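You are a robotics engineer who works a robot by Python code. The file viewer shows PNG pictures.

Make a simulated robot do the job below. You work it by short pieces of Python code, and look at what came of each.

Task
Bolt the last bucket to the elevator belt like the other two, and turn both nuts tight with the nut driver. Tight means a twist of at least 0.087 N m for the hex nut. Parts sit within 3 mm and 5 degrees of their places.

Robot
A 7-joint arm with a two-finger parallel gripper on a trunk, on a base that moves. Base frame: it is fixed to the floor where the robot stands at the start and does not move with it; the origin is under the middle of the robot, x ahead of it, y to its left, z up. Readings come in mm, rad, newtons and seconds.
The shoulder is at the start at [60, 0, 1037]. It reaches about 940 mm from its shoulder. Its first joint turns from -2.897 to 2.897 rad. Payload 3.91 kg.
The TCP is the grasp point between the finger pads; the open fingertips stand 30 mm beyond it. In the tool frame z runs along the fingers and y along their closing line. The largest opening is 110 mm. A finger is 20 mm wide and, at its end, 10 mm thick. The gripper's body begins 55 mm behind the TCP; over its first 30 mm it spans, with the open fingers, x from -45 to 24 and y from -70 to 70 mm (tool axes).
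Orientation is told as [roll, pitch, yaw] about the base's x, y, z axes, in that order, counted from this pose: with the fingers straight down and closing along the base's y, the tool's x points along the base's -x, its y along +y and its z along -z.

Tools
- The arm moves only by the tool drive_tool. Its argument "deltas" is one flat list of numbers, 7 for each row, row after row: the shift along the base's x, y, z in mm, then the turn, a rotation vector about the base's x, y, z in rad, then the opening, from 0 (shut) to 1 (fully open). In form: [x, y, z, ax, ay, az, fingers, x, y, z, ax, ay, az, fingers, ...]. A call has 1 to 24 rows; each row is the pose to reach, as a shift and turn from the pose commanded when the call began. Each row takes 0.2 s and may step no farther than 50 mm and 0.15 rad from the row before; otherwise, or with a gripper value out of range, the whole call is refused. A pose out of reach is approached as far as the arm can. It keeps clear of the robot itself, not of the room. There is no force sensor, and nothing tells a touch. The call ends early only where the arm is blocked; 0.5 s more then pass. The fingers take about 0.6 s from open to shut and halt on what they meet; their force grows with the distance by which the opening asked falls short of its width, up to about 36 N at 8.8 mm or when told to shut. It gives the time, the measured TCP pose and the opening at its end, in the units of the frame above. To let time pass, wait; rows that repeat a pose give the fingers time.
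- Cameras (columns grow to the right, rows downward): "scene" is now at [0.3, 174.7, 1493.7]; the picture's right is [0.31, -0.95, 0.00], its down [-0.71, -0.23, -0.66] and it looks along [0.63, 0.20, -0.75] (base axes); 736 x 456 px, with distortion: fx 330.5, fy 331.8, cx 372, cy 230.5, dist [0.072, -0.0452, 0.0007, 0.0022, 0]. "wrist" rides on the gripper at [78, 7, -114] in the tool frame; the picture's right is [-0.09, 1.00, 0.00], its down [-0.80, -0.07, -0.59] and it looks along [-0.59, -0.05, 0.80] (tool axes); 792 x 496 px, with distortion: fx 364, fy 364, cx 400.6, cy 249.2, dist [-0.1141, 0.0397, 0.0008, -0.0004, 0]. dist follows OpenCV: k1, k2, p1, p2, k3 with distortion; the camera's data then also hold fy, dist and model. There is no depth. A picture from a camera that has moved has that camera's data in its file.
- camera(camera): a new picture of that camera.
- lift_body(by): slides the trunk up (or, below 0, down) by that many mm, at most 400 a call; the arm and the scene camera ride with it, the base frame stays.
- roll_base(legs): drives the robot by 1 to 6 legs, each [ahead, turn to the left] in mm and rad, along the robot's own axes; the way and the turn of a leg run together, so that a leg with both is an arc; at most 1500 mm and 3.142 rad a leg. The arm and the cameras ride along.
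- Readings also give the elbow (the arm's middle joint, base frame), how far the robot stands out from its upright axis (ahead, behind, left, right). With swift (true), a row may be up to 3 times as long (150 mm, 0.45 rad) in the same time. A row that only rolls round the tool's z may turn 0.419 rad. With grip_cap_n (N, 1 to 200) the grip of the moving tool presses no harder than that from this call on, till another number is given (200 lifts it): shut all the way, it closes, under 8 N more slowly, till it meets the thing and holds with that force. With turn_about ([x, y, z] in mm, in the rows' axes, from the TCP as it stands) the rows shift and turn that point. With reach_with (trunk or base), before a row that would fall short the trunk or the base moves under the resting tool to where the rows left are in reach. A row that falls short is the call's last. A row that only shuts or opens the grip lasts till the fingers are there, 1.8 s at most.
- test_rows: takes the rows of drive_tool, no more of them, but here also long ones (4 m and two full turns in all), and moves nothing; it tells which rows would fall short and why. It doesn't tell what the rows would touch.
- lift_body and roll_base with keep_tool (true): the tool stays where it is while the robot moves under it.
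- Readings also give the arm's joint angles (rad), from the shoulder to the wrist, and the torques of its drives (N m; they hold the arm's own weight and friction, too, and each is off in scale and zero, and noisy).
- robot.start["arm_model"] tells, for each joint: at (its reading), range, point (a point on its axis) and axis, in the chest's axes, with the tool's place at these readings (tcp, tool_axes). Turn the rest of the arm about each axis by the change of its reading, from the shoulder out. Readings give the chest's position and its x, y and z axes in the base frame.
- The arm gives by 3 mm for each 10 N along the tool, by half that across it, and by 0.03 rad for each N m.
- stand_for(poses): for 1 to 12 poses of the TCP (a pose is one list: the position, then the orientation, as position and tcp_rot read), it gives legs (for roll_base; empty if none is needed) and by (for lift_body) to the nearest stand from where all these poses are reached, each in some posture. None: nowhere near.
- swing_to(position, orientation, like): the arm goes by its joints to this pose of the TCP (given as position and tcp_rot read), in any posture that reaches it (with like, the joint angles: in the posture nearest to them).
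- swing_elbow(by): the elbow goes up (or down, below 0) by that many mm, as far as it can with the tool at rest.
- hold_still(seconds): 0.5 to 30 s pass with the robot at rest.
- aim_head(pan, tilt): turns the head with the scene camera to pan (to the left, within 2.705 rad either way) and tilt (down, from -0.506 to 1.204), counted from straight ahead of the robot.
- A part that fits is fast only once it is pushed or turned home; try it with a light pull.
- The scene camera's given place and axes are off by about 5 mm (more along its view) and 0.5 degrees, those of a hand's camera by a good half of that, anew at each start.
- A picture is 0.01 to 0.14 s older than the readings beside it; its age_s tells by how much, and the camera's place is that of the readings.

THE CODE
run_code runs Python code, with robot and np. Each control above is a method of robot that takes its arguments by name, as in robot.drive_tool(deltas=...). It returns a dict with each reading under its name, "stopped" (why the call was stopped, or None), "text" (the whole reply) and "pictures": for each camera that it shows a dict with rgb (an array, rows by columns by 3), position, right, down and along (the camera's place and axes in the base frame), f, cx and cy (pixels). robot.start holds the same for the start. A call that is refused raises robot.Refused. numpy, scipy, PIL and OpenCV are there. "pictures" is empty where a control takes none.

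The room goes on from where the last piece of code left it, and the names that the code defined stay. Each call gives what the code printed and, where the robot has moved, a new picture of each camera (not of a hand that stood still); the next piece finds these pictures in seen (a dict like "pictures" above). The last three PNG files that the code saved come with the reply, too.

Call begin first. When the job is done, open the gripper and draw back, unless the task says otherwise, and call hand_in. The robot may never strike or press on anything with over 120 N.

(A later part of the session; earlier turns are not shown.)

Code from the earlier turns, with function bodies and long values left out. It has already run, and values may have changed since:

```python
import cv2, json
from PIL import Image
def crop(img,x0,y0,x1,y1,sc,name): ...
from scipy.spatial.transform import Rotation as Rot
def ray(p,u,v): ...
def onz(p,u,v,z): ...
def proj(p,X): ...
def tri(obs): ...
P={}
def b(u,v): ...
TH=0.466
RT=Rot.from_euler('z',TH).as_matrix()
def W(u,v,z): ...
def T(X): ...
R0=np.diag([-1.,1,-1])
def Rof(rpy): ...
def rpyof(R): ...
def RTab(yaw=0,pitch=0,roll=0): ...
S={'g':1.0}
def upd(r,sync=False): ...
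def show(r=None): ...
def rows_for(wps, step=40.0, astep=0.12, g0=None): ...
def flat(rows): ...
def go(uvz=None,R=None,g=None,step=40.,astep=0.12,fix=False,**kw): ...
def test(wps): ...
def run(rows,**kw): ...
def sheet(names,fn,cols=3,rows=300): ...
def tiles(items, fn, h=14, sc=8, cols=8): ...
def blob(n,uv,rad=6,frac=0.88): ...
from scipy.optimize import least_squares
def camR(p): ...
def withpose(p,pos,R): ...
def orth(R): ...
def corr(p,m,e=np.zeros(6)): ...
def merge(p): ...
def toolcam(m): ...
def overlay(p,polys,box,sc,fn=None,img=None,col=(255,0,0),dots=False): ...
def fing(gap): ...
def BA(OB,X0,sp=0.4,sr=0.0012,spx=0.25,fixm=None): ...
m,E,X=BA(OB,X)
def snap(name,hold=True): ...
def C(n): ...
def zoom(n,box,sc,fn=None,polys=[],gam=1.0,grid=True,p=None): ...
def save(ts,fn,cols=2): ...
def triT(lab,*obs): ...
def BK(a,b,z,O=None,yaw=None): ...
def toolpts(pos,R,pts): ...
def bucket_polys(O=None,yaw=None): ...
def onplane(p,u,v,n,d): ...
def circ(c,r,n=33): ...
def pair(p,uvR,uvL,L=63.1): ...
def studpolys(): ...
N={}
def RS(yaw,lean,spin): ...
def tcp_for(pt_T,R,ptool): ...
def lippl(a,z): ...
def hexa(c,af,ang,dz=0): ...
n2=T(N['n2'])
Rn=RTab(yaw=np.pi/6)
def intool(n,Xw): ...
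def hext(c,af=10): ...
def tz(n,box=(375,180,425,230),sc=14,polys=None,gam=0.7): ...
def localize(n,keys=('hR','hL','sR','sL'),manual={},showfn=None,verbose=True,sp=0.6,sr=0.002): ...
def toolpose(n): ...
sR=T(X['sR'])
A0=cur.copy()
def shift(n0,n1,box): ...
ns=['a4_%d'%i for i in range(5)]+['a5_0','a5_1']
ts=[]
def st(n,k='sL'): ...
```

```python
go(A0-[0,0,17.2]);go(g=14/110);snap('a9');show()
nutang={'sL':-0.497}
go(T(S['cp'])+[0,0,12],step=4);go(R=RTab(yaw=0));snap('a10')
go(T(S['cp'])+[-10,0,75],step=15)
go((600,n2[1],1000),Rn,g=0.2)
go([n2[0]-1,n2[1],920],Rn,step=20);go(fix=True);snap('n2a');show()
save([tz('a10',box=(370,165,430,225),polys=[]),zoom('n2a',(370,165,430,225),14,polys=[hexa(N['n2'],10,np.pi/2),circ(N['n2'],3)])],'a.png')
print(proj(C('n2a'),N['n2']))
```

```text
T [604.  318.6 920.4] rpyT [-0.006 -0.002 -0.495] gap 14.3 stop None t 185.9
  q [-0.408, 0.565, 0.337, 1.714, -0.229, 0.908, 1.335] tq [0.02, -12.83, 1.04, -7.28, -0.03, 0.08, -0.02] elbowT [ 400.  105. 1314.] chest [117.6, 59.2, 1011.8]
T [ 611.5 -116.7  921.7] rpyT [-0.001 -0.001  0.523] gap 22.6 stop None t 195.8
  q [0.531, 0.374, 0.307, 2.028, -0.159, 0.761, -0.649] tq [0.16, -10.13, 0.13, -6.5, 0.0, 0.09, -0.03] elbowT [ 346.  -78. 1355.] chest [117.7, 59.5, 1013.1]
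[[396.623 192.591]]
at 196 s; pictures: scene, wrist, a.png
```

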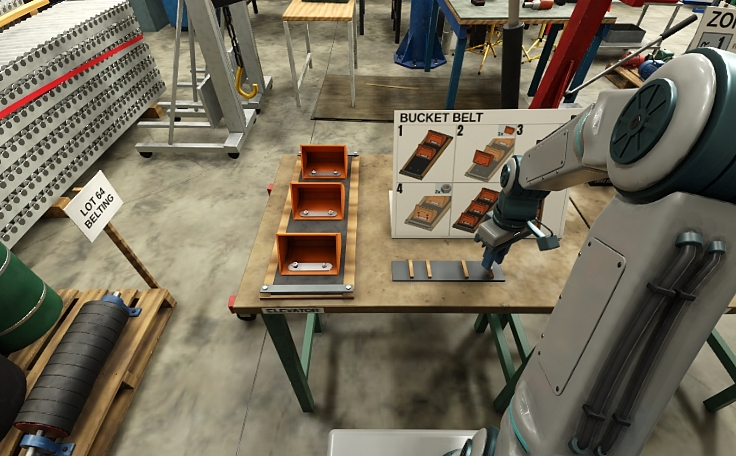

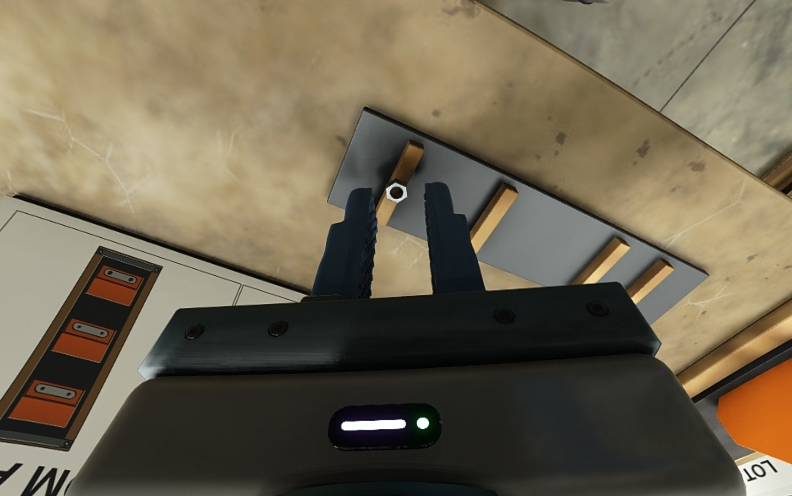

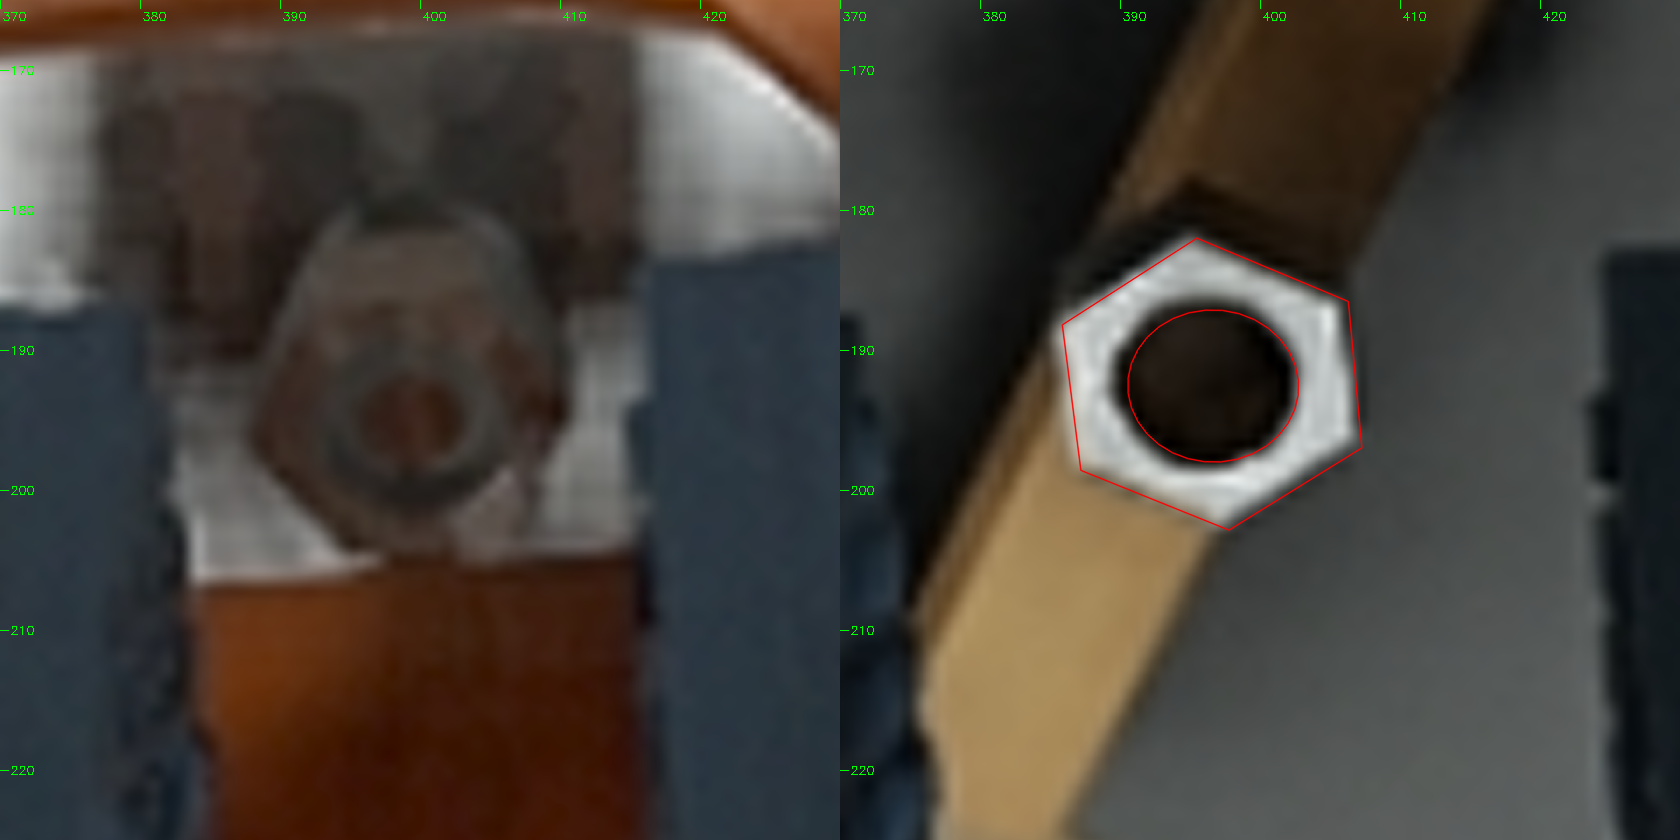

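```python
q=onz(C('n2a'),396.0,192.3,877.4);nt=intool('n2a',q);print(T(q),nt)
d=T(S['cR']@(nt-[0,0,26.5]));print(d)
cur=T(S['cp'])
go(cur+[d[0],d[1],-6],g=17/110);go(cur+d,step=4);snap('n2b');show()
save([tz('n2b')],'a.png',1)
```

```text
[ 613.541 -117.87   877.4  ] [-0.972 -2.066 44.055]
[  1.874  -1.303 -17.555]
T [ 612.4 -118.6  903.7] rpyT [-0.001 -0.001  0.523] gap 16.4 stop None t 198.3
  q [0.52, 0.41, 0.297, 2.035, -0.175, 0.719, -0.639] tq [0.26, -10.49, 0.01, -5.58, -0.05, 0.2, -0.08] elbowT [ 356.  -83. 1347.] chest [117.7, 59.6, 1013.1]
at 198 s; pictures: scene, wrist, a.png
```

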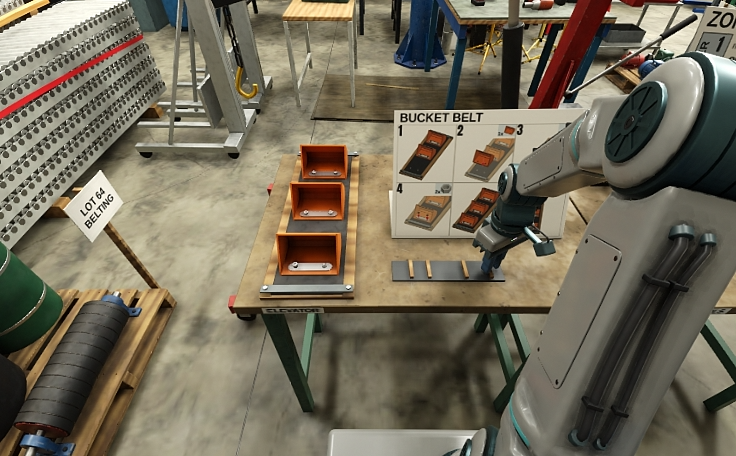

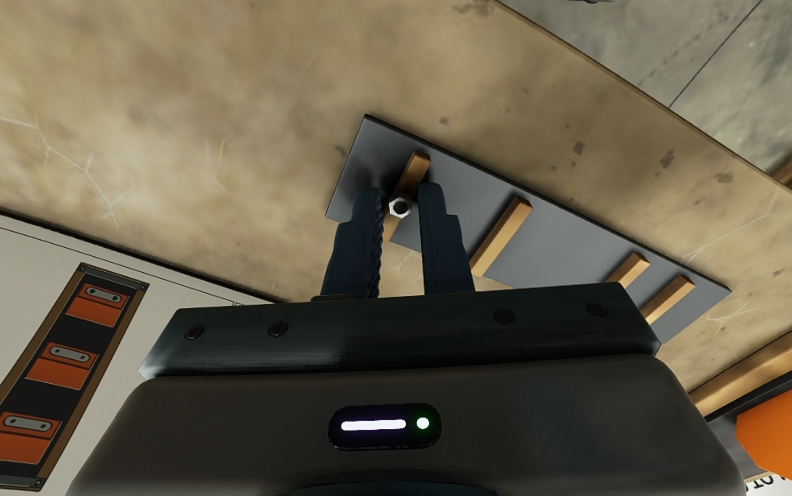

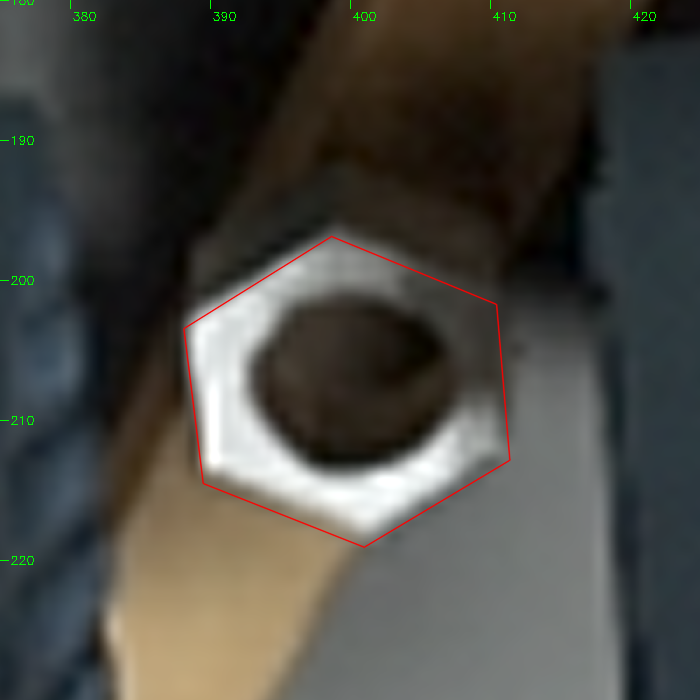

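```python
cur=T(S['cp'])
go(g=0,grip_cap_n=15);snap('n2c');show()
go(cur+[0,0,20],step=5);snap('n2d')
go((600,-80,1010),step=25)
go((595,sR[1],1010),RTab(yaw=0.35))
go((598,sR[1],945),step=15)
go((sR[0],sR[1],sR[2]+31.5+9),step=8)
for i in range(3):
    n='b1_%d'%i;st(n,'sR');s_=intool(n,X['sR'])-[0.4,-0.1,0]
    if np.hypot(*s_[:2])<0.3: break
    go(T(S['cp'])+T(S['cR']@[s_[0],s_[1],0]))
save([tz('n2d',box=(370,170,430,230)),zoom(n,(370,170,430,230),14,polys=[circ(X['sR'],2)],gam=0.6)],'a.png')
```

```text
T [ 612.3 -118.4  903.7] rpyT [-0.001 -0.001  0.523] gap 9.5 stop None t 199.6
  q [0.52, 0.41, 0.297, 2.035, -0.175, 0.721, -0.637] tq [0.19, -10.4, 0.36, -6.27, -0.01, 0.07, -0.03] elbowT [ 356.  -83. 1347.] chest [117.7, 59.5, 1013.1]
b1_0 [-0.56 -1.24 42.02] cmdz 935.2 yaw 0.347 [0.13, -11.64, 1.07, -6.83, 0.02, 0.05, 0.0] 9.5
b1_1 [ 0.15 -0.01 41.83] cmdz 935.2 yaw 0.347 [-0.04, -11.27, 1.32, -6.94, 0.04, 0.09, -0.03] 9.5
at 209 s; pictures: scene, wrist, a.png
```

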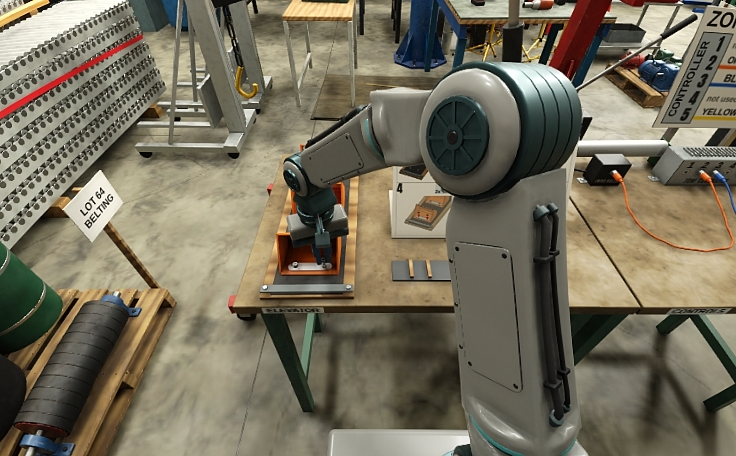

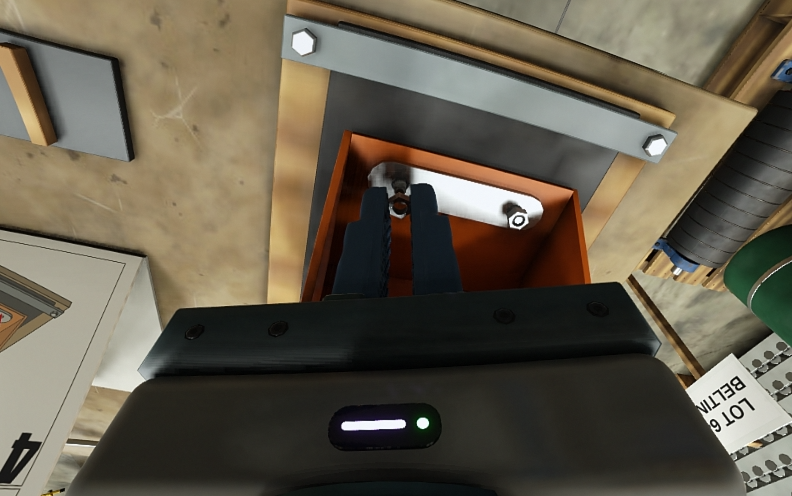

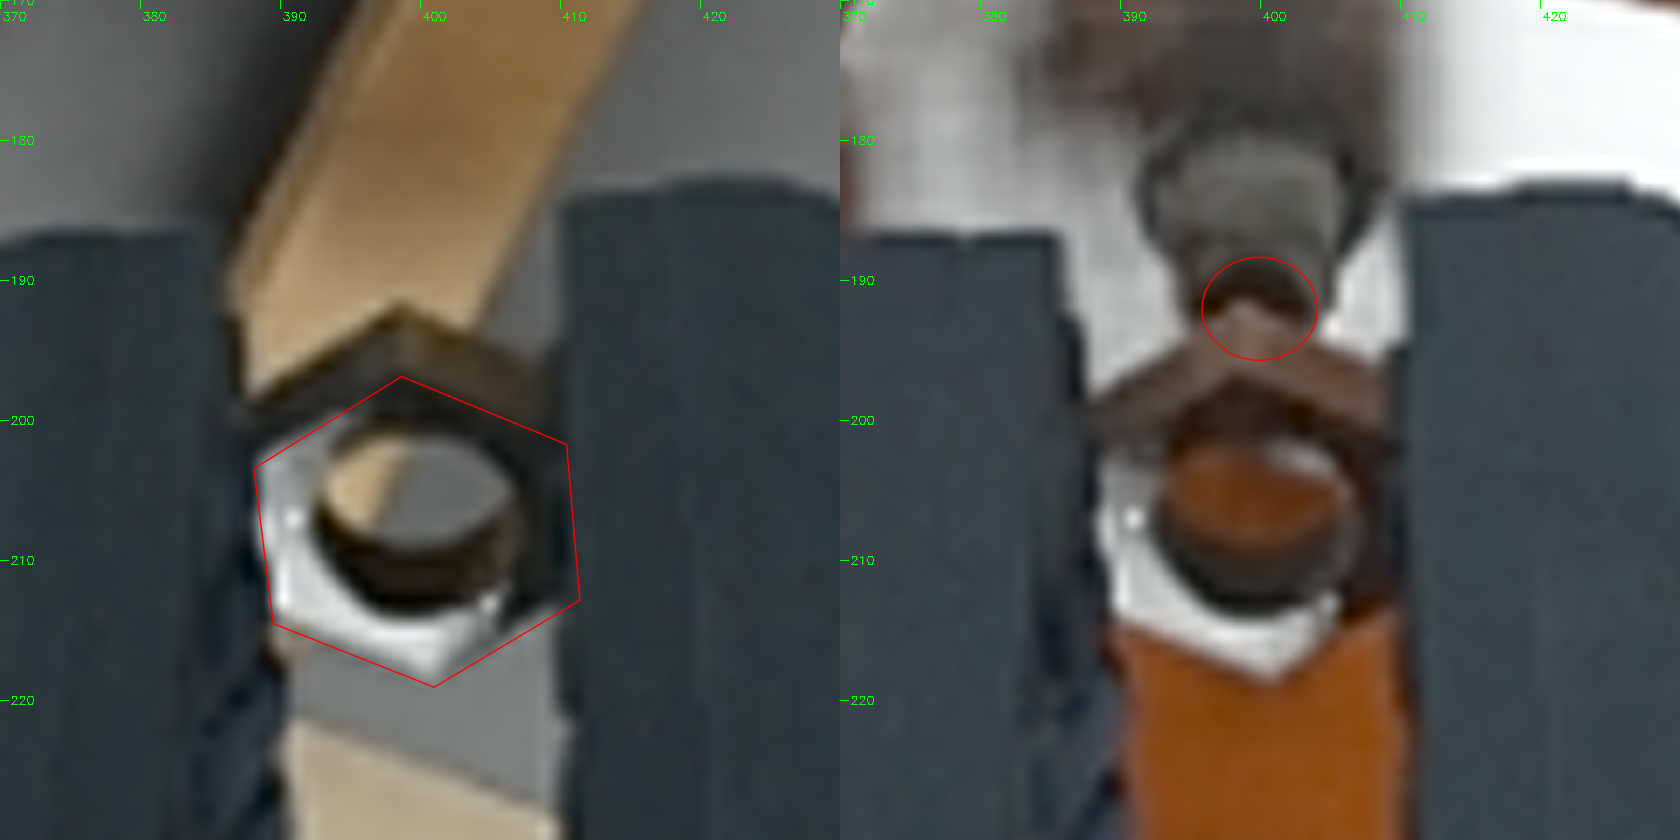

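```python
A1=T(S['cp']);ts=[]
for i,dz in enumerate([9,11.5,13.5,15,16.2,17.2]):
    go(A1-[0,0,dz],step=2);n='b2_%d'%i;st(n,'sR');ts.append(tz(n,sc=10))
    if S['r']['joint torques'][3]>-5.2: break
save(ts,'a.png',3)
```

```text
b2_0 [ 0.18  0.   33.48] cmdz 926.2 yaw 0.347 [-0.17, -11.81, 1.16, -6.85, 0.0, 0.1, -0.04] 9.5
b2_1 [ 0.27 -0.15 31.36] cmdz 923.7 yaw 0.347 [0.24, -11.71, 1.35, -6.78, 0.03, 0.07, -0.04] 9.5
b2_2 [ 0.2   0.43 28.78] cmdz 921.7 yaw 0.347 [0.22, -11.62, 1.44, -6.61, -0.03, 0.11, -0.04] 9.5
b2_3 [ 0.35  0.2  27.4 ] cmdz 920.2 yaw 0.347 [0.16, -11.77, 1.38, -6.8, 0.01, 0.11, -0.03] 9.5
b2_4 [ 0.45  0.16 26.78] cmdz 919.0 yaw 0.347 [0.05, -11.4, 1.11, -6.0, 0.06, 0.07, -0.04] 9.5
b2_5 [ 0.45  0.16 26.74] cmdz 918.0 yaw 0.347 [-0.01, -10.28, 0.78, -5.39, 0.02, 0.01, -0.04] 9.5
at 216 s; pictures: scene, wrist, a.png
```

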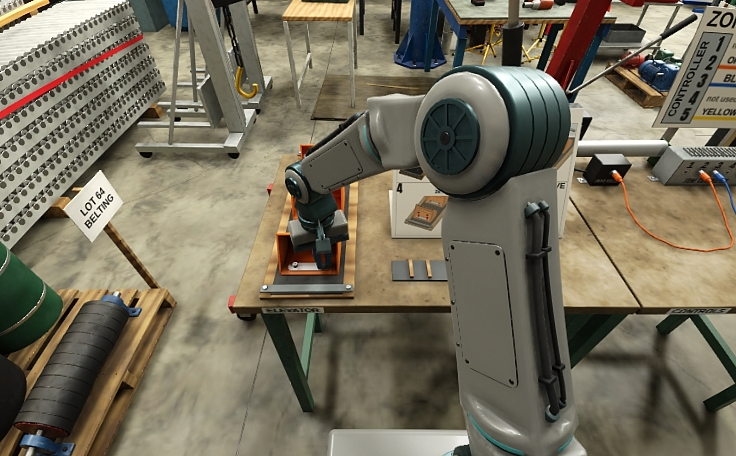

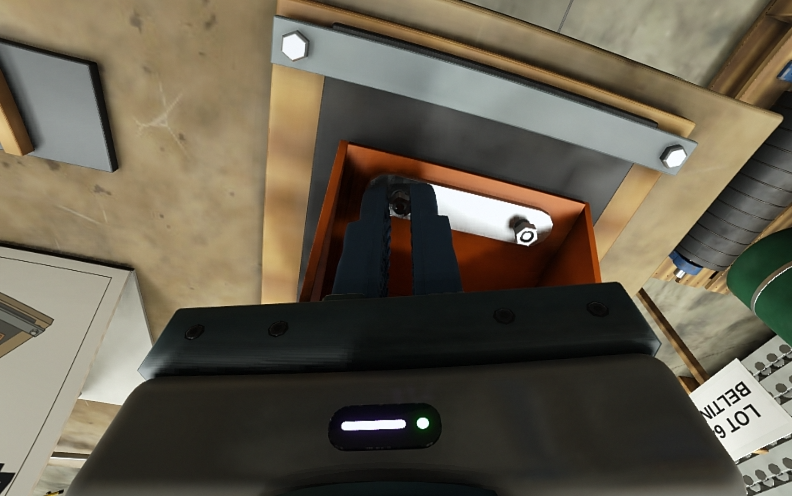

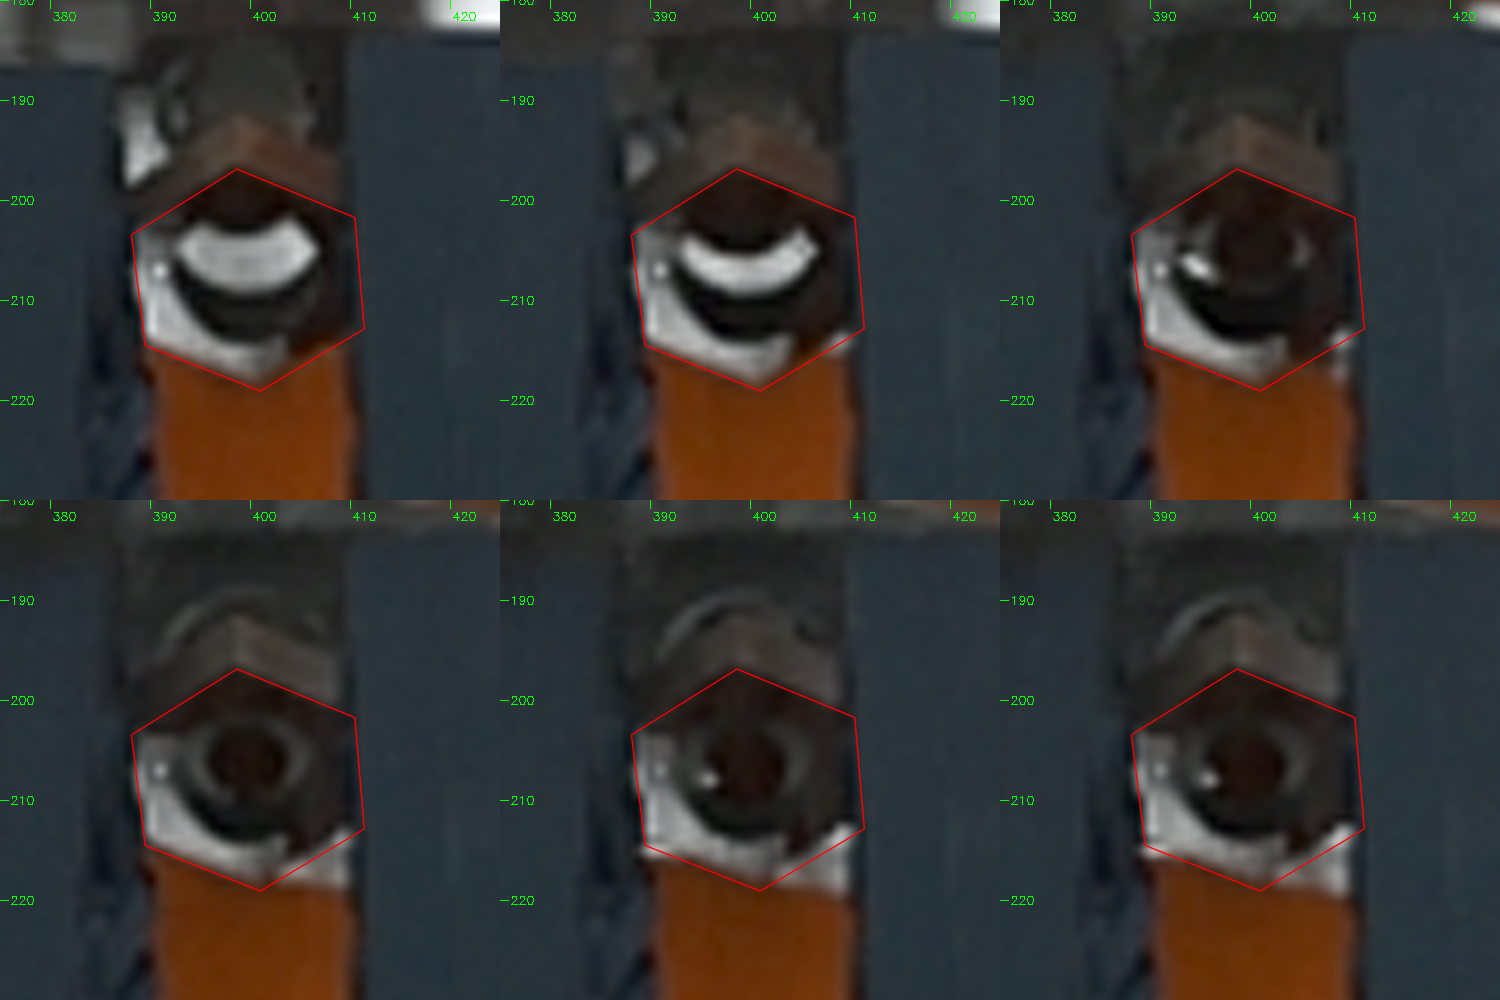

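```python
go(R=RTab(yaw=-0.5),astep=0.1);st('b3','sR')
go(A1-[0,0,13],step=1);st('b4','sR')
held=intool('b4',X['sR'])[2]<27.3
print('held',held)
if held:
    go(A1-[0,0,15.5]);go(g=14/110);nutang['sR']=-0.5
    go(T(S['cp'])+[0,0,12],step=4);go(R=RTab(yaw=0))
    go(T(S['cp'])+[-25,0,45],step=15,g=0.3)
    go((560,286,930),RTab(pitch=-0.6),g=1.0);snap('k3');localize('k3',keys=('hL','hR'));show()
    zoom('k3',(300,150,500,250),8,'a.png')
```

```text
b3 [ 0.75  0.37 25.85] cmdz 918.0 yaw -0.506 [0.02, -10.23, 0.36, -5.46, 0.05, 0.02, -0.07] 9.5
b4 [ 0.77  0.36 25.94] cmdz 922.2 yaw -0.504 [-0.11, -14.88, 0.75, -9.95, 0.01, -0.08, -0.04] 9.5
held True
k3 used {'hL': [0.01, -0.0]} e [-0.217  0.126 -0.002  0.     0.     0.   ]
T [559.7 285.7 930.1] rpyT [ 0.003 -0.604 -0.005] gap 109.9 stop None t 226.6
  q [-0.784, 0.302, 0.073, 2.224, -1.211, 0.494, 1.918] tq [-0.07, -9.26, -0.58, -6.16, -0.24, 0.22, -0.07] elbowT [ 296.  107. 1364.] chest [115.6, 58.4, 1011.8]
at 227 s; pictures: scene, wrist, a.png
```

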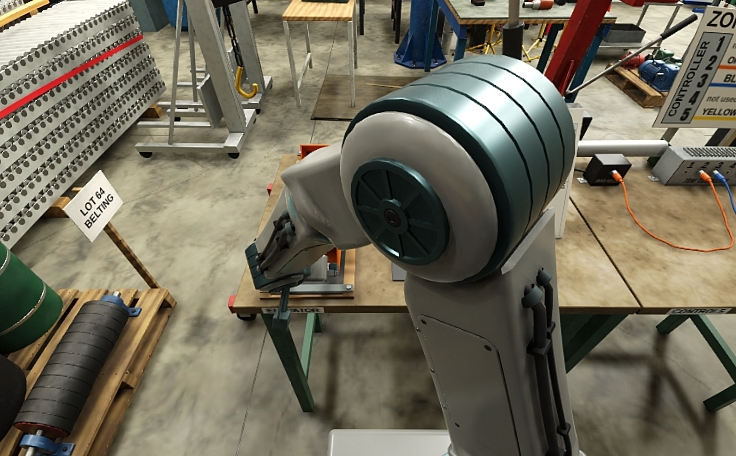

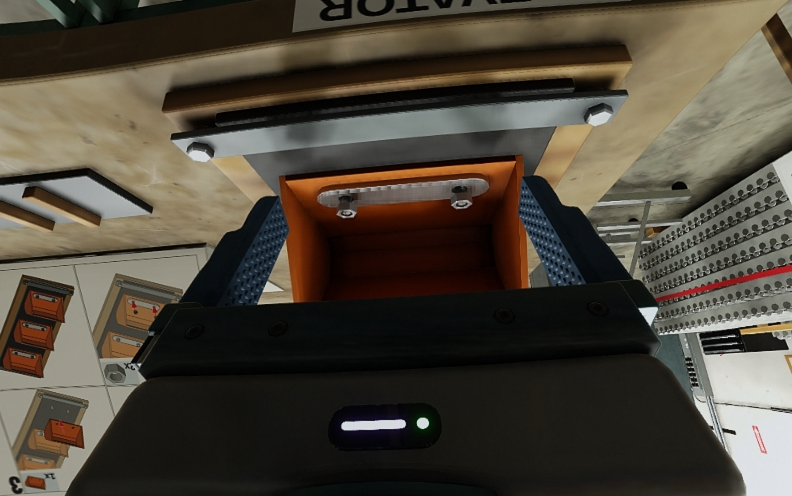

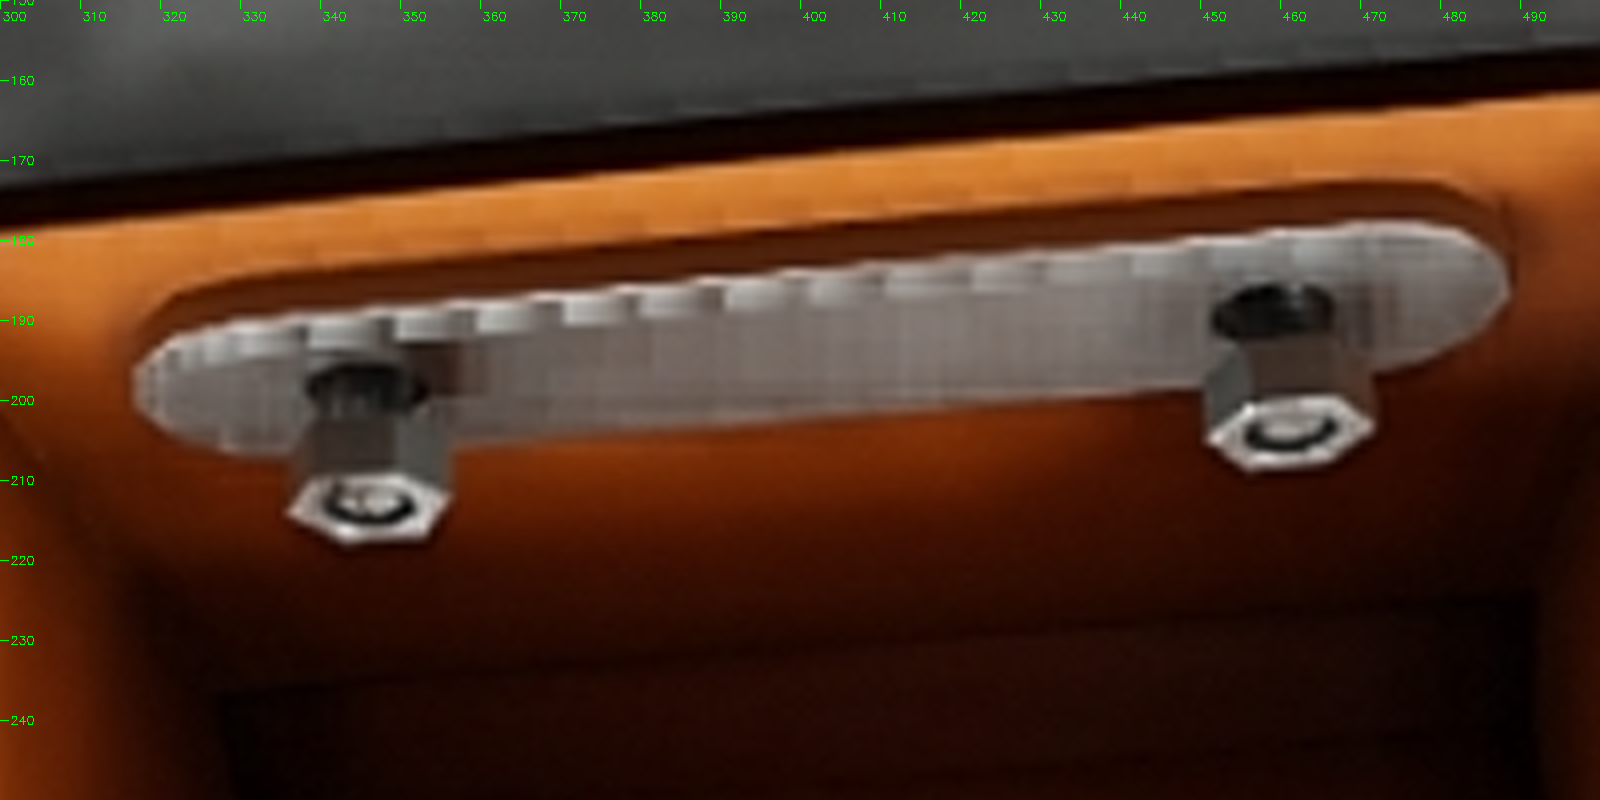

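```python
go((540,286,1020),RTab(pitch=-0.2))
go((470,100,1060),RTab(pitch=0.3));snap('u1')
go((470,-150,1060),RTab(pitch=0.3));snap('u2')
go((430,-150,1060),RTab(pitch=-0.3));snap('u3');print(S['r']['text'])
P['s3']=robot.camera(camera='scene')['pictures']['scene']
sheet(['u1','u2','u3','c5'],'a.png',2)
Image.fromarray(P['s3']['rgb']).resize((1472,912),Image.BICUBIC).save('b.png')
```

```text
t: 234.3
position: [449.2, 58.9, 1062.3]
tcp_rot: [0.0, -0.303, 0.465]
finger_gap: 109.9
joint angles: [0.225, -0.393, -0.358, 2.398, 0.037, 0.859, -0.595]
joint torques: [0.08, -0.41, 0.35, -8.31, 0.1, -0.07, -0.02]
elbow: [63.2, 47.8, 1378.6]
trunk travel left (down, up): [-458.0, 152.0]
robot x, y, heading: [117.0, 58.7, 0.463]
stands out: [323.0, 256.0, 258.0, 258.0]
chest position: [115.6, 58.2, 1011.8]
chest axes: [[0.8933, 0.4495, 0.0001], [-0.4495, 0.8933, -0.0001], [-0.0001, 0.0, 1.0]]
head pan, tilt: [0.0, 0.798]
at 234 s; pictures: scene, wrist, a.png, b.png
```

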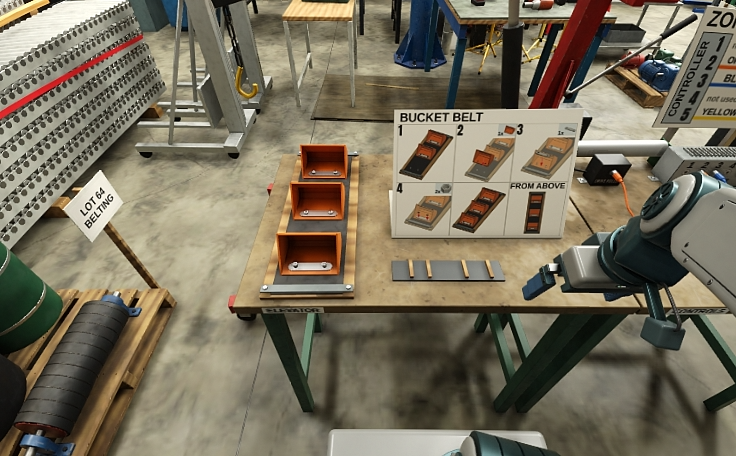

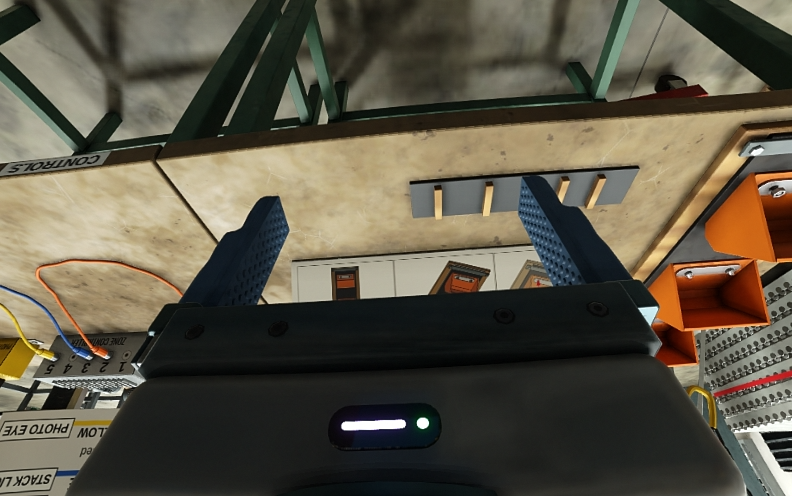

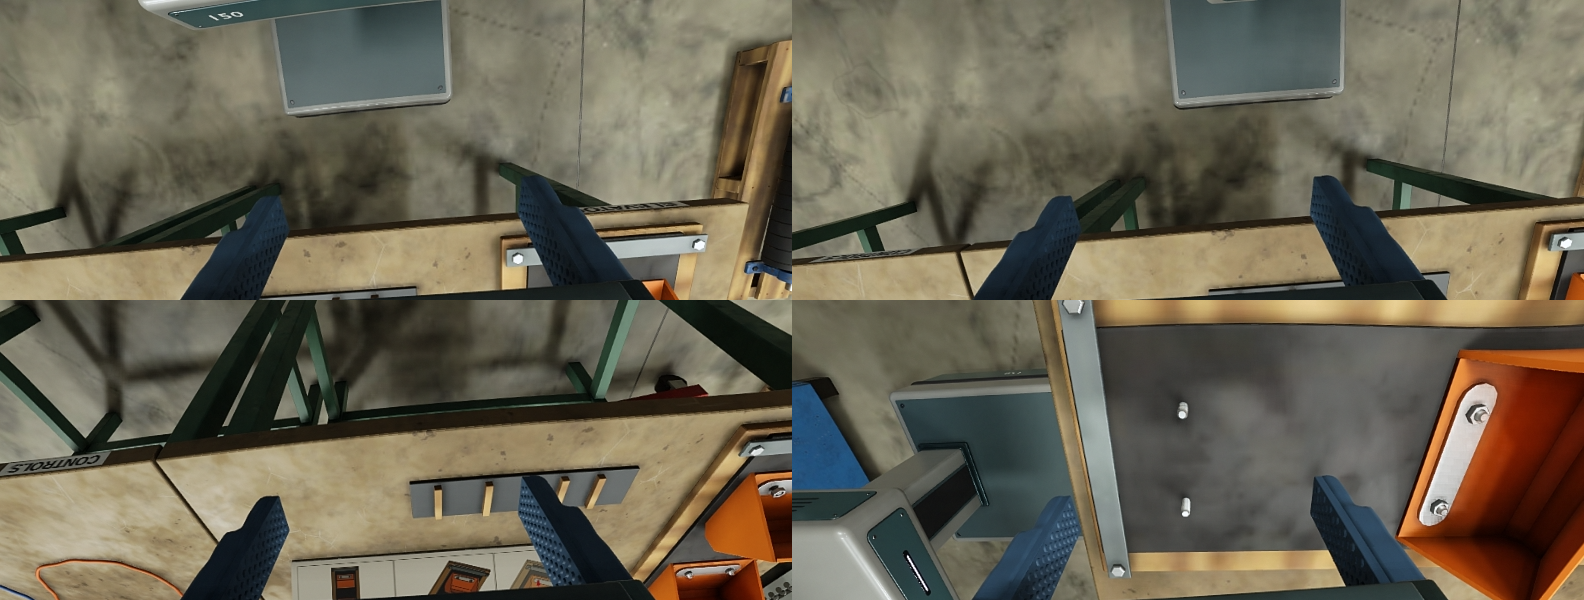

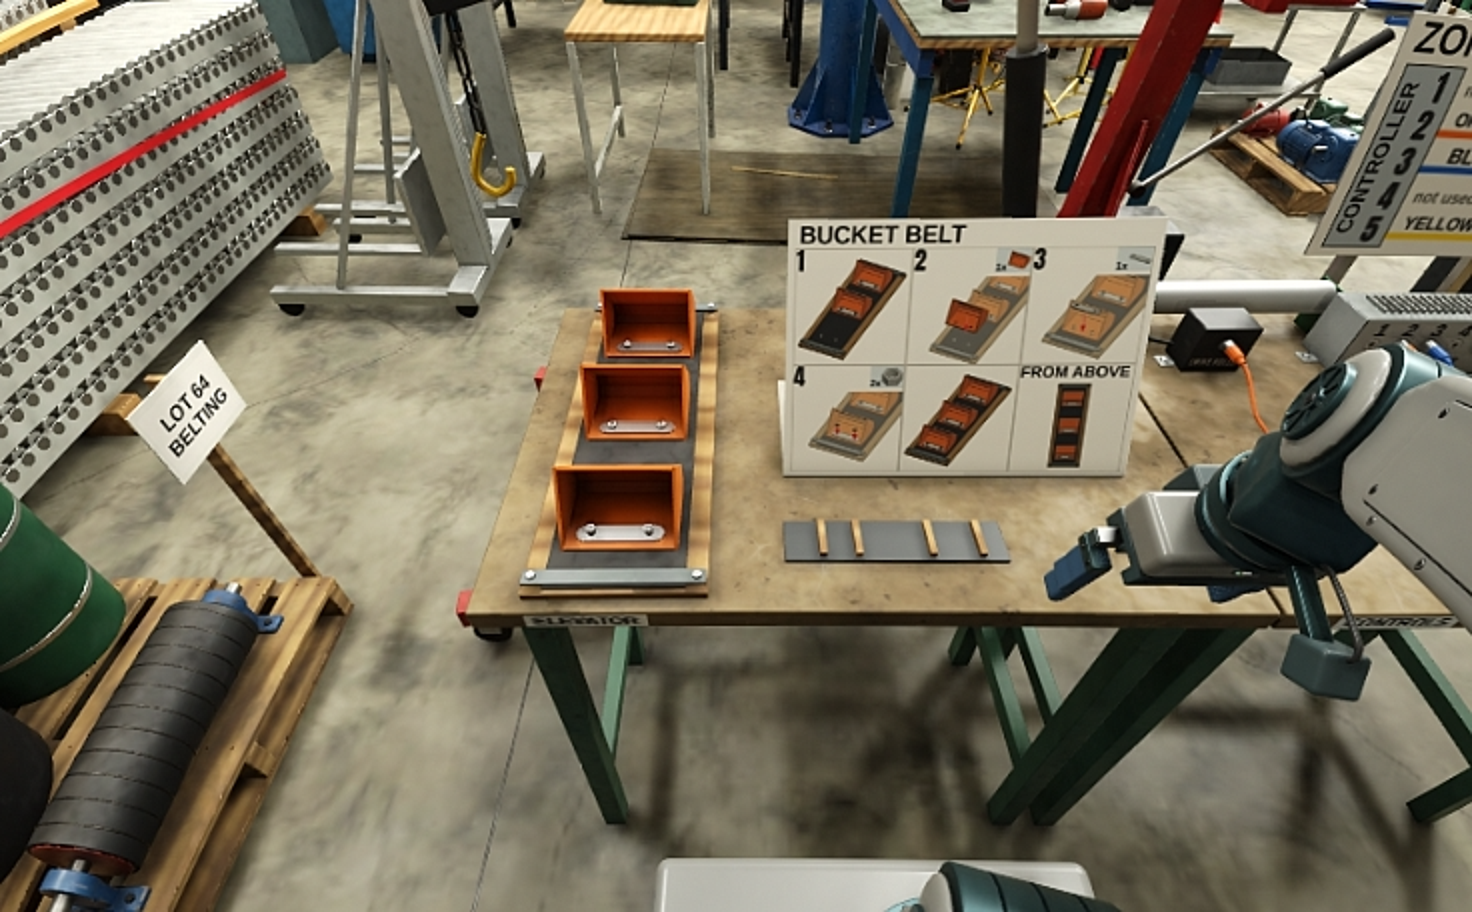

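```python
triT('base FR screw',('u1',292,102),('u2',388,94));triT('base FL screw',('u1',443,84),('u2',543,83))
triT('base FR low',('u1',288,116),('u2',385,109))
triT('leg L foot',('u1',500,163),('u2',576,160));triT('leg R foot',('u1',280,183),('u2',352,177))
print('legs',T(onz(P['s3'],614/2,822/2,0)),T(onz(P['s3'],1003/2,824/2,0)),T(onz(P['s3'],626/2,820/2,0)),T(onz(P['s3'],990/2,818/2,0)))
print('table edge',[T(onz(C('k2'),u,v,861)).round(0) for u,v in [(5,45),(150,10)]],[T(onz(C('c10'),u,v,861)).round(0) for u,v in [(5,84),(150,60),(712,4)]])
for z in (800,850,900,950): print('chest front',z,T(onz(P['s3'],660/2,860/2,z)).round(0),T(onz(P['s3'],1085/2,865/2,z)).round(0),T(onz(C('u1'),138,6,z)).round(0),T(onz(C('u1'),190,27,z)).round(0))
am=robot.start['arm_model']
AP=np.array(am['point']);AA=np.array(am['axis']);AA/=np.linalg.norm(AA,axis=1)[:,None];AT=np.array(am['at'])
def fk(q,chest,head=TH):
    R=np.eye(3);t=np.zeros(3);pts=[]
    for i in range(7):
        pts.append(R@AP[i]+t)
        Ri=Rot.from_rotvec(AA[i]*(q[i]-AT[i])).as_matrix()
        t=t+R@(AP[i]-Ri@AP[i]);R=R@Ri
    pts.append(R@np.array(am['tcp'])+t)
    Rh=Rot.from_euler('z',head).as_matrix()
    return np.array(pts)@Rh.T+chest,Rh@R@R0
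def armT():
    r=S['r'];pts,_=fk(r['joint angles'],np.array(r['chest position']),r['robot x, y, heading'][2]);return pts@RT
print(armT().round(0),T(S['pos']))
def ik(pT,R,chestT,q0,j3=0):
    def f(q):
        pts,Rr=fk(q,W(*chestT));return np.concatenate([pts[-1]-W(*pT),300*Rot.from_matrix(Rr@R.T).as_rotvec(),[50*(q[2]-j3)]])
    lo,hi=np.array(am['range']).T
    o=least_squares(f,np.clip(q0,lo+.01,hi-.01),bounds=(lo,hi));return o.x,np.linalg.norm(o.fun[:6])
def sheetclear(pts):
    out=[]
    for a,b_ in [(1,3),(3,4),(4,5),(5,7)]:
        s_=np.linspace(0,1,40)[:,None];L=pts[a]*(1-s_)+pts[b_]*s_
        sh=np.array([722,861])+np.linspace(0,1,40)[:,None]*np.array([148,259])
        out.append(np.min(np.linalg.norm(L[:,None,[0,2]]-sh[None],axis=2)))
    return np.round(out)
for bu in (280,320,350,380):
  for z in (890,1000,1190):
    q,e=ik((1027,-90,z),RTab(yaw=np.pi/2),(bu,0,1163),np.array([0.1,0.9,0,0.8,0,1.4,0.]))
    pts=fk(q,W(bu,0,1163))[0]@RT
    print(bu,z,q.round(2),round(e,1),'elbow',pts[3].round(0),sheetclear(pts))
```

```text
base FR screw [ 345.  -196.4  218.8] [3.09, 3.09]
base FL screw [344.4 190.3 234.2] [7.24, 7.24]
base FR low [ 380.4 -206.   239.4] [4.16, 4.16]
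leg L foot [572.4 379.    9.4] [3.59, 3.59]
leg R foot [ 577.7 -354.6  -13.3] [1.85, 1.85]
legs [563.969 411.735   0.   ] [ 564.265 -366.471    0.   ] [567.412 388.097   0.   ] [ 574.723 -343.64     0.   ]
table edge [array([532., 108., 861.]), array([525., 185., 861.])] [array([523., 104., 861.]), array([521., 181., 861.]), array([522., 434., 861.])]
chest front 800 [302. 225. 800.] [ 301. -148.  800.] [ 280. -160.  800.] [ 306. -110.  800.]
chest front 850 [290. 219. 850.] [ 289. -126.  850.] [ 298. -126.  850.] [321. -82. 850.]
chest front 900 [277. 213. 900.] [ 277. -104.  900.] [317. -92. 900.] [336. -55. 900.]
chest front 950 [265. 208. 950.] [264. -82. 950.] [335. -58. 950.] [351. -27. 950.]
[[ 189.   -0.  852.]
 [ 189.   -0. 1012.]
 [ 147.   10. 1117.]
 [  77.   12. 1376.]
 [ 177.  -48. 1361.]
 [ 365. -150. 1257.]
 [ 386. -150. 1190.]
 [ 426. -150. 1061.]] [ 427.768 -149.213 1062.3  ]
280 890 [ 0.13  1.26  0.    0.85  0.    1.03 -1.7 ] 0.0 elbow [ 710.  -49. 1243.] [202. 108.  60. 159.]
280 1000 [ 0.13  1.09  0.    0.87  0.    1.18 -1.7 ] 0.0 elbow [ 692.  -46. 1304.] [256. 186. 139. 157.]
280 1190 [ 0.13  1.06  0.    0.4   0.    1.69 -1.7 ] 0.0 elbow [ 687.  -45. 1317.] [269. 256. 255. 172.]
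320 890 [ 0.14  1.13  0.    1.13  0.    0.88 -1.71] 0.0 elbow [ 737.  -50. 1290.] [216. 130.  82. 159.]
320 1000 [ 0.14  0.96  0.    1.15  0.    1.04 -1.71] 0.0 elbow [ 709.  -46. 1351.] [281. 211. 153. 157.]
320 1190 [ 0.14  0.81  0.    0.88 -0.    1.46 -1.71] 0.0 elbow [ 678.  -42. 1398.] [337. 312. 291. 172.]
350 890 [ 0.14  1.06  0.    1.3   0.    0.78 -1.72] 0.0 elbow [ 756.  -51. 1316.] [227. 144.  94. 159.]
350 1000 [ 0.14  0.88  0.    1.31  0.    0.95 -1.72] 0.0 elbow [ 723.  -46. 1377.] [295. 226. 161. 157.]
350 1190 [ 0.14  0.7   0.    1.08 -0.    1.36 -1.72] 0.0 elbow [ 680.  -39. 1430.] [354. 332. 302. 172.]
380 890 [ 0.15  1.    0.    1.45  0.    0.7  -1.72] 0.0 elbow [ 775.  -51. 1338.] [237. 157. 105. 159.]
380 1000 [ 0.15  0.81  0.    1.46  0.    0.88 -1.72] 0.0 elbow [ 737.  -46. 1399.] [301. 238. 166. 157.]
380 1190 [ 0.15  0.6   0.    1.24 -0.    1.29 -1.72] 0.0 elbow [ 684.  -37. 1454.] [357. 347. 308. 172.]
at 234 s; pictures: none, as the robot has not moved
```

```python
go((450,100,1100),RTab(pitch=0.0))
r=robot.lift_body(by=150);upd(r,True);show()
test([((480,300,1150),RTab(yaw=-1.57,pitch=0.0)),((420,350,1100),RTab(yaw=-2.2))])
go((520,0,1150),RTab(pitch=0.9));snap('u4');show()
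go((520,220,1130),RTab(yaw=0.3,pitch=0.9));snap('u5');show()
P['s4']=robot.camera(camera='scene')['pictures']['scene']
sheet(['u4','u5'],'a.png',2)
```

```text
T [ 448.   101.1 1251.7] rpyT [ 0.004 -0.002 -0.001] gap 109.9 stop None t 238.4
  q [0.119, -0.302, 0.384, 2.189, 0.122, 1.232, 0.211] tq [0.05, -2.32, -1.8, -8.32, 0.02, 0.13, -0.08] elbowT [ 113.   23. 1537.] chest [116.4, 58.3, 1163.1]
every row is in reach
T [ 520.3   -1.3 1151.1] rpyT [-0.009  0.897 -0.008] gap 109.9 stop None t 241.2
  q [0.202, 0.48, 0.257, 1.838, -0.056, 1.738, 0.105] tq [0.24, -11.48, 0.35, -5.53, 0.14, 0.66, -0.03] elbowT [ 395.  -33. 1482.] chest [116.8, 59.1, 1162.6]
T [ 521.6  218.4 1131.7] rpyT [0.002 0.9   0.303] gap 109.9 stop None t 243.4
  q [-0.197, 0.675, 0.443, 1.609, 0.021, 1.768, 0.372] tq [0.31, -13.19, 1.47, -5.9, 0.31, 0.65, -0.06] elbowT [ 445.   71. 1437.] chest [116.5, 59.3, 1162.8]
at 243 s; pictures: scene, wrist, a.png
```

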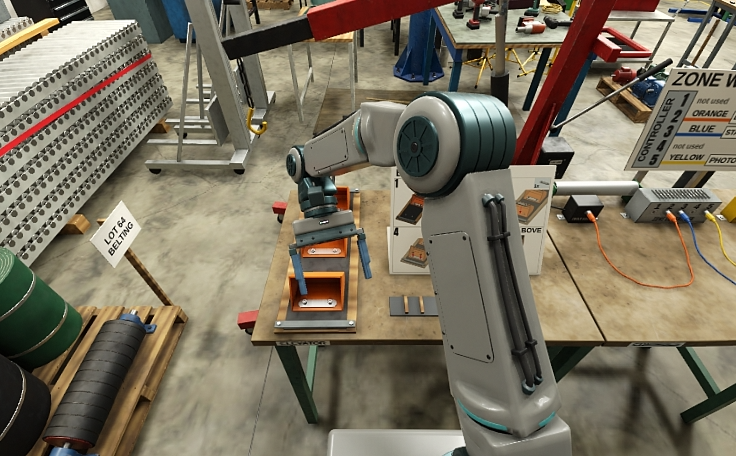

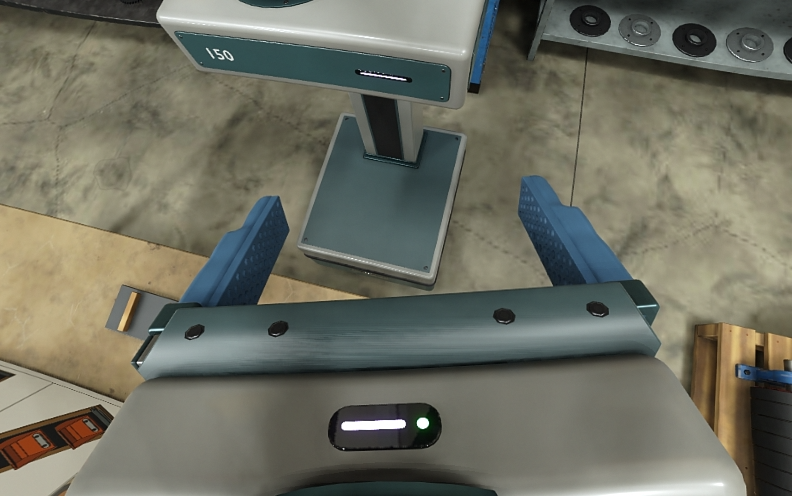

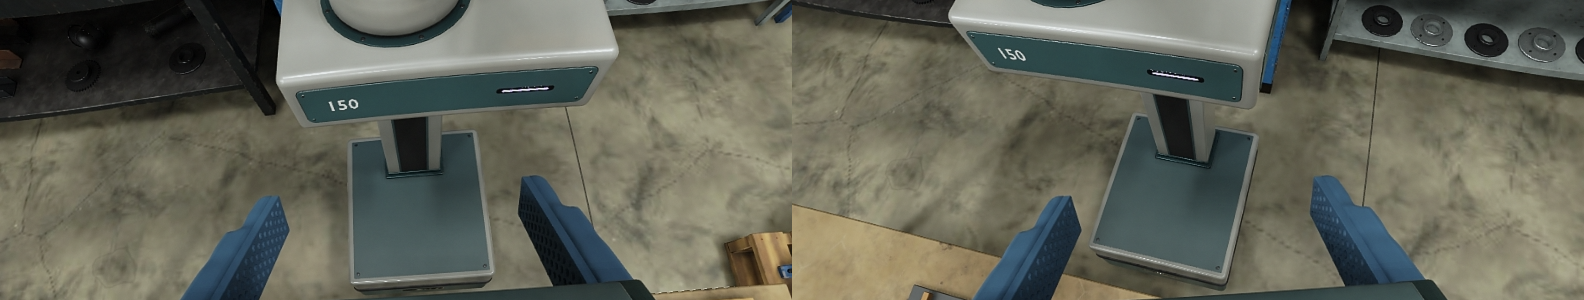

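```python
triT('panel R top',('u4',302,98),('u5',180,37));triT('panel R bot',('u4',313,115),('u5',201,62))
triT('panel L top',('u4',593,72),('u5',445,70));triT('panel L bot',('u4',577,97),('u5',442,98))
triT('box R bot',('u4',303,127),('u5',195,70));triT('box L bot',('u4',585,105),('u5',460,108));triT('box R top',('u4',277,80),('u5',156,17))
triT('column front R',('u4',388,177),('u5',364,157))
print('behind',T(onz(C('u4'),272,113,0)),T(onz(C('u5'),533,58,0)),T(onz(C('u5'),472,92,0)),T(onz(C('u5'),790,85,150)))
for bu in (300,330):
  for pit in (0,-0.15,-0.3):
    q,e=ik((1027,-90,890),RS(0,-pit,np.pi/2),(bu,0,1163),np.array([0.1,0.9,0,0.8,0,1.4,0.]))
    pts=fk(q,W(bu,0,1163))[0]@RT
    print(bu,pit,q.round(2),round(e,1),'elbow',pts[3].round(0),sheetclear(pts))
```

```text
panel R top [ 301.6 -107.8  974.5] [0.93, 0.93]
panel R bot [ 298.3 -107.7  935.3] [1.47, 1.47]
panel L top [302.4 196.8 976.7] [0.8, 0.8]
panel L bot [302.4 195.4 935.2] [0.07, 0.07]
box R bot [ 302.1 -124.4  921.4] [0.44, 0.44]
box L bot [296.  215.3 912.4] [1.35, 1.35]
box R top [ 294.4 -127.4  995.1] [0.77, 0.77]
column front R [ 48.  -84.4 259.8] [0.53, 0.53]
behind [-443.15  -601.081    0.   ] [-703.622  412.186    0.   ] [-470.73   189.079    0.   ] [-637.02  1317.279  150.   ]
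300 0 [ 0.13  1.19  0.    1.    0.    0.95 -1.7 ] 0.0 elbow [ 724.  -49. 1269.] [209. 119.  72. 159.]
300 -0.15 [ 0.14  1.11  0.    1.19  0.03  0.69 -1.74] 0.0 elbow [ 714.  -50. 1298.] [237. 141.  65. 129.]
300 -0.3 [ 0.15  1.05  0.    1.35  0.1   0.45 -1.8 ] 0.0 elbow [ 705.  -51. 1318.] [258. 155.  49. 102.]
330 0 [ 0.14  1.11  0.    1.19  0.    0.84 -1.71] 0.0 elbow [ 743.  -50. 1299.] [220. 135.  86. 159.]
330 -0.15 [ 0.15  1.04  0.    1.35  0.04  0.6  -1.75] 0.0 elbow [ 733.  -51. 1323.] [245. 151.  74. 129.]
330 -0.3 [ 0.15  0.99  0.    1.49  0.13  0.37 -1.84] 0.0 elbow [ 725.  -52. 1339.] [263. 161.  56. 102.]
at 243 s; pictures: none, as the robot has not moved
```

```python
go((560,0,1230),RTab(yaw=0.5));go((560,-80,1240),RTab(yaw=np.pi/2));show()
r=robot.roll_base(legs=[[205,0]]);upd(r,True);print(r['text'])
go((900,-90,1230),RTab(yaw=np.pi/2));snap('d0');show()
go((1027,-90,1190),RTab(yaw=np.pi/2));snap('d1');show();print(armT().round(0))
sheet(['d0','d1'],'a.png',2)
```

```text
T [ 560.8  -80.5 1240.1] rpyT [-0.007 -0.006  1.575] gap 109.9 stop None t 247.6
  q [0.38, 0.005, 0.162, 1.957, 0.007, 1.176, -1.794] tq [-0.08, -6.76, -0.51, -8.16, -0.07, 0.01, -0.04] elbowT [ 228.  -10. 1541.] chest [116.6, 59.1, 1162.8]
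t: 249.4
position: [718.0, 270.5, 1238.9]
tcp_rot: [-0.004, -0.003, 2.037]
finger_gap: 109.9
joint angles: [0.38, 0.003, 0.162, 1.957, 0.005, 1.175, -1.791]
joint torques: [0.03, -6.4, -0.34, -8.19, -0.03, 0.13, 0.0]
elbow: [387.1, 186.1, 1539.2]
trunk travel left (down, up): [-608.0, 2.0]
robot x, y, heading: [297.8, 151.4, 0.466]
stands out: [500.0, 255.0, 258.0, 258.0]
chest position: [296.6, 149.0, 1162.1]
chest axes: [[0.893, 0.45, -0.0007], [-0.45, 0.893, -0.0001], [0.0006, 0.0004, 1.0]]
head pan, tilt: [0.0, 0.798]
T [ 897.4  -89.5 1230.6] rpyT [-0.007 -0.002  1.571] gap 109.9 stop None t 251.2
  q [0.312, 0.36, 0.18, 1.524, -0.061, 1.258, -1.698] tq [0.1, -11.7, 0.27, -8.21, 0.03, -0.01, -0.05] elbowT [ 554.  -48. 1506.] chest [296.7, 148.9, 1161.4]
T [1024.4  -91.  1190.2] rpyT [-0.007 -0.005  1.571] gap 109.9 stop None t 252.9
  q [0.227, 0.754, 0.171, 0.986, -0.113, 1.405, -1.653] tq [0.05, -16.43, 0.14, -8.44, 0.01, 0.01, -0.05] elbowT [ 673.  -58. 1413.] chest [296.8, 149.0, 1161.4]
[[ 392.   -0. 1002.]
 [ 392.   -0. 1161.]
 [ 468.  -18. 1245.]
 [ 673.  -59. 1413.]
 [ 789.  -73. 1432.]
 [1023.  -92. 1394.]
 [1024.  -92. 1324.]
 [1024.  -91. 1189.]]
at 253 s; pictures: scene, wrist, a.png
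```

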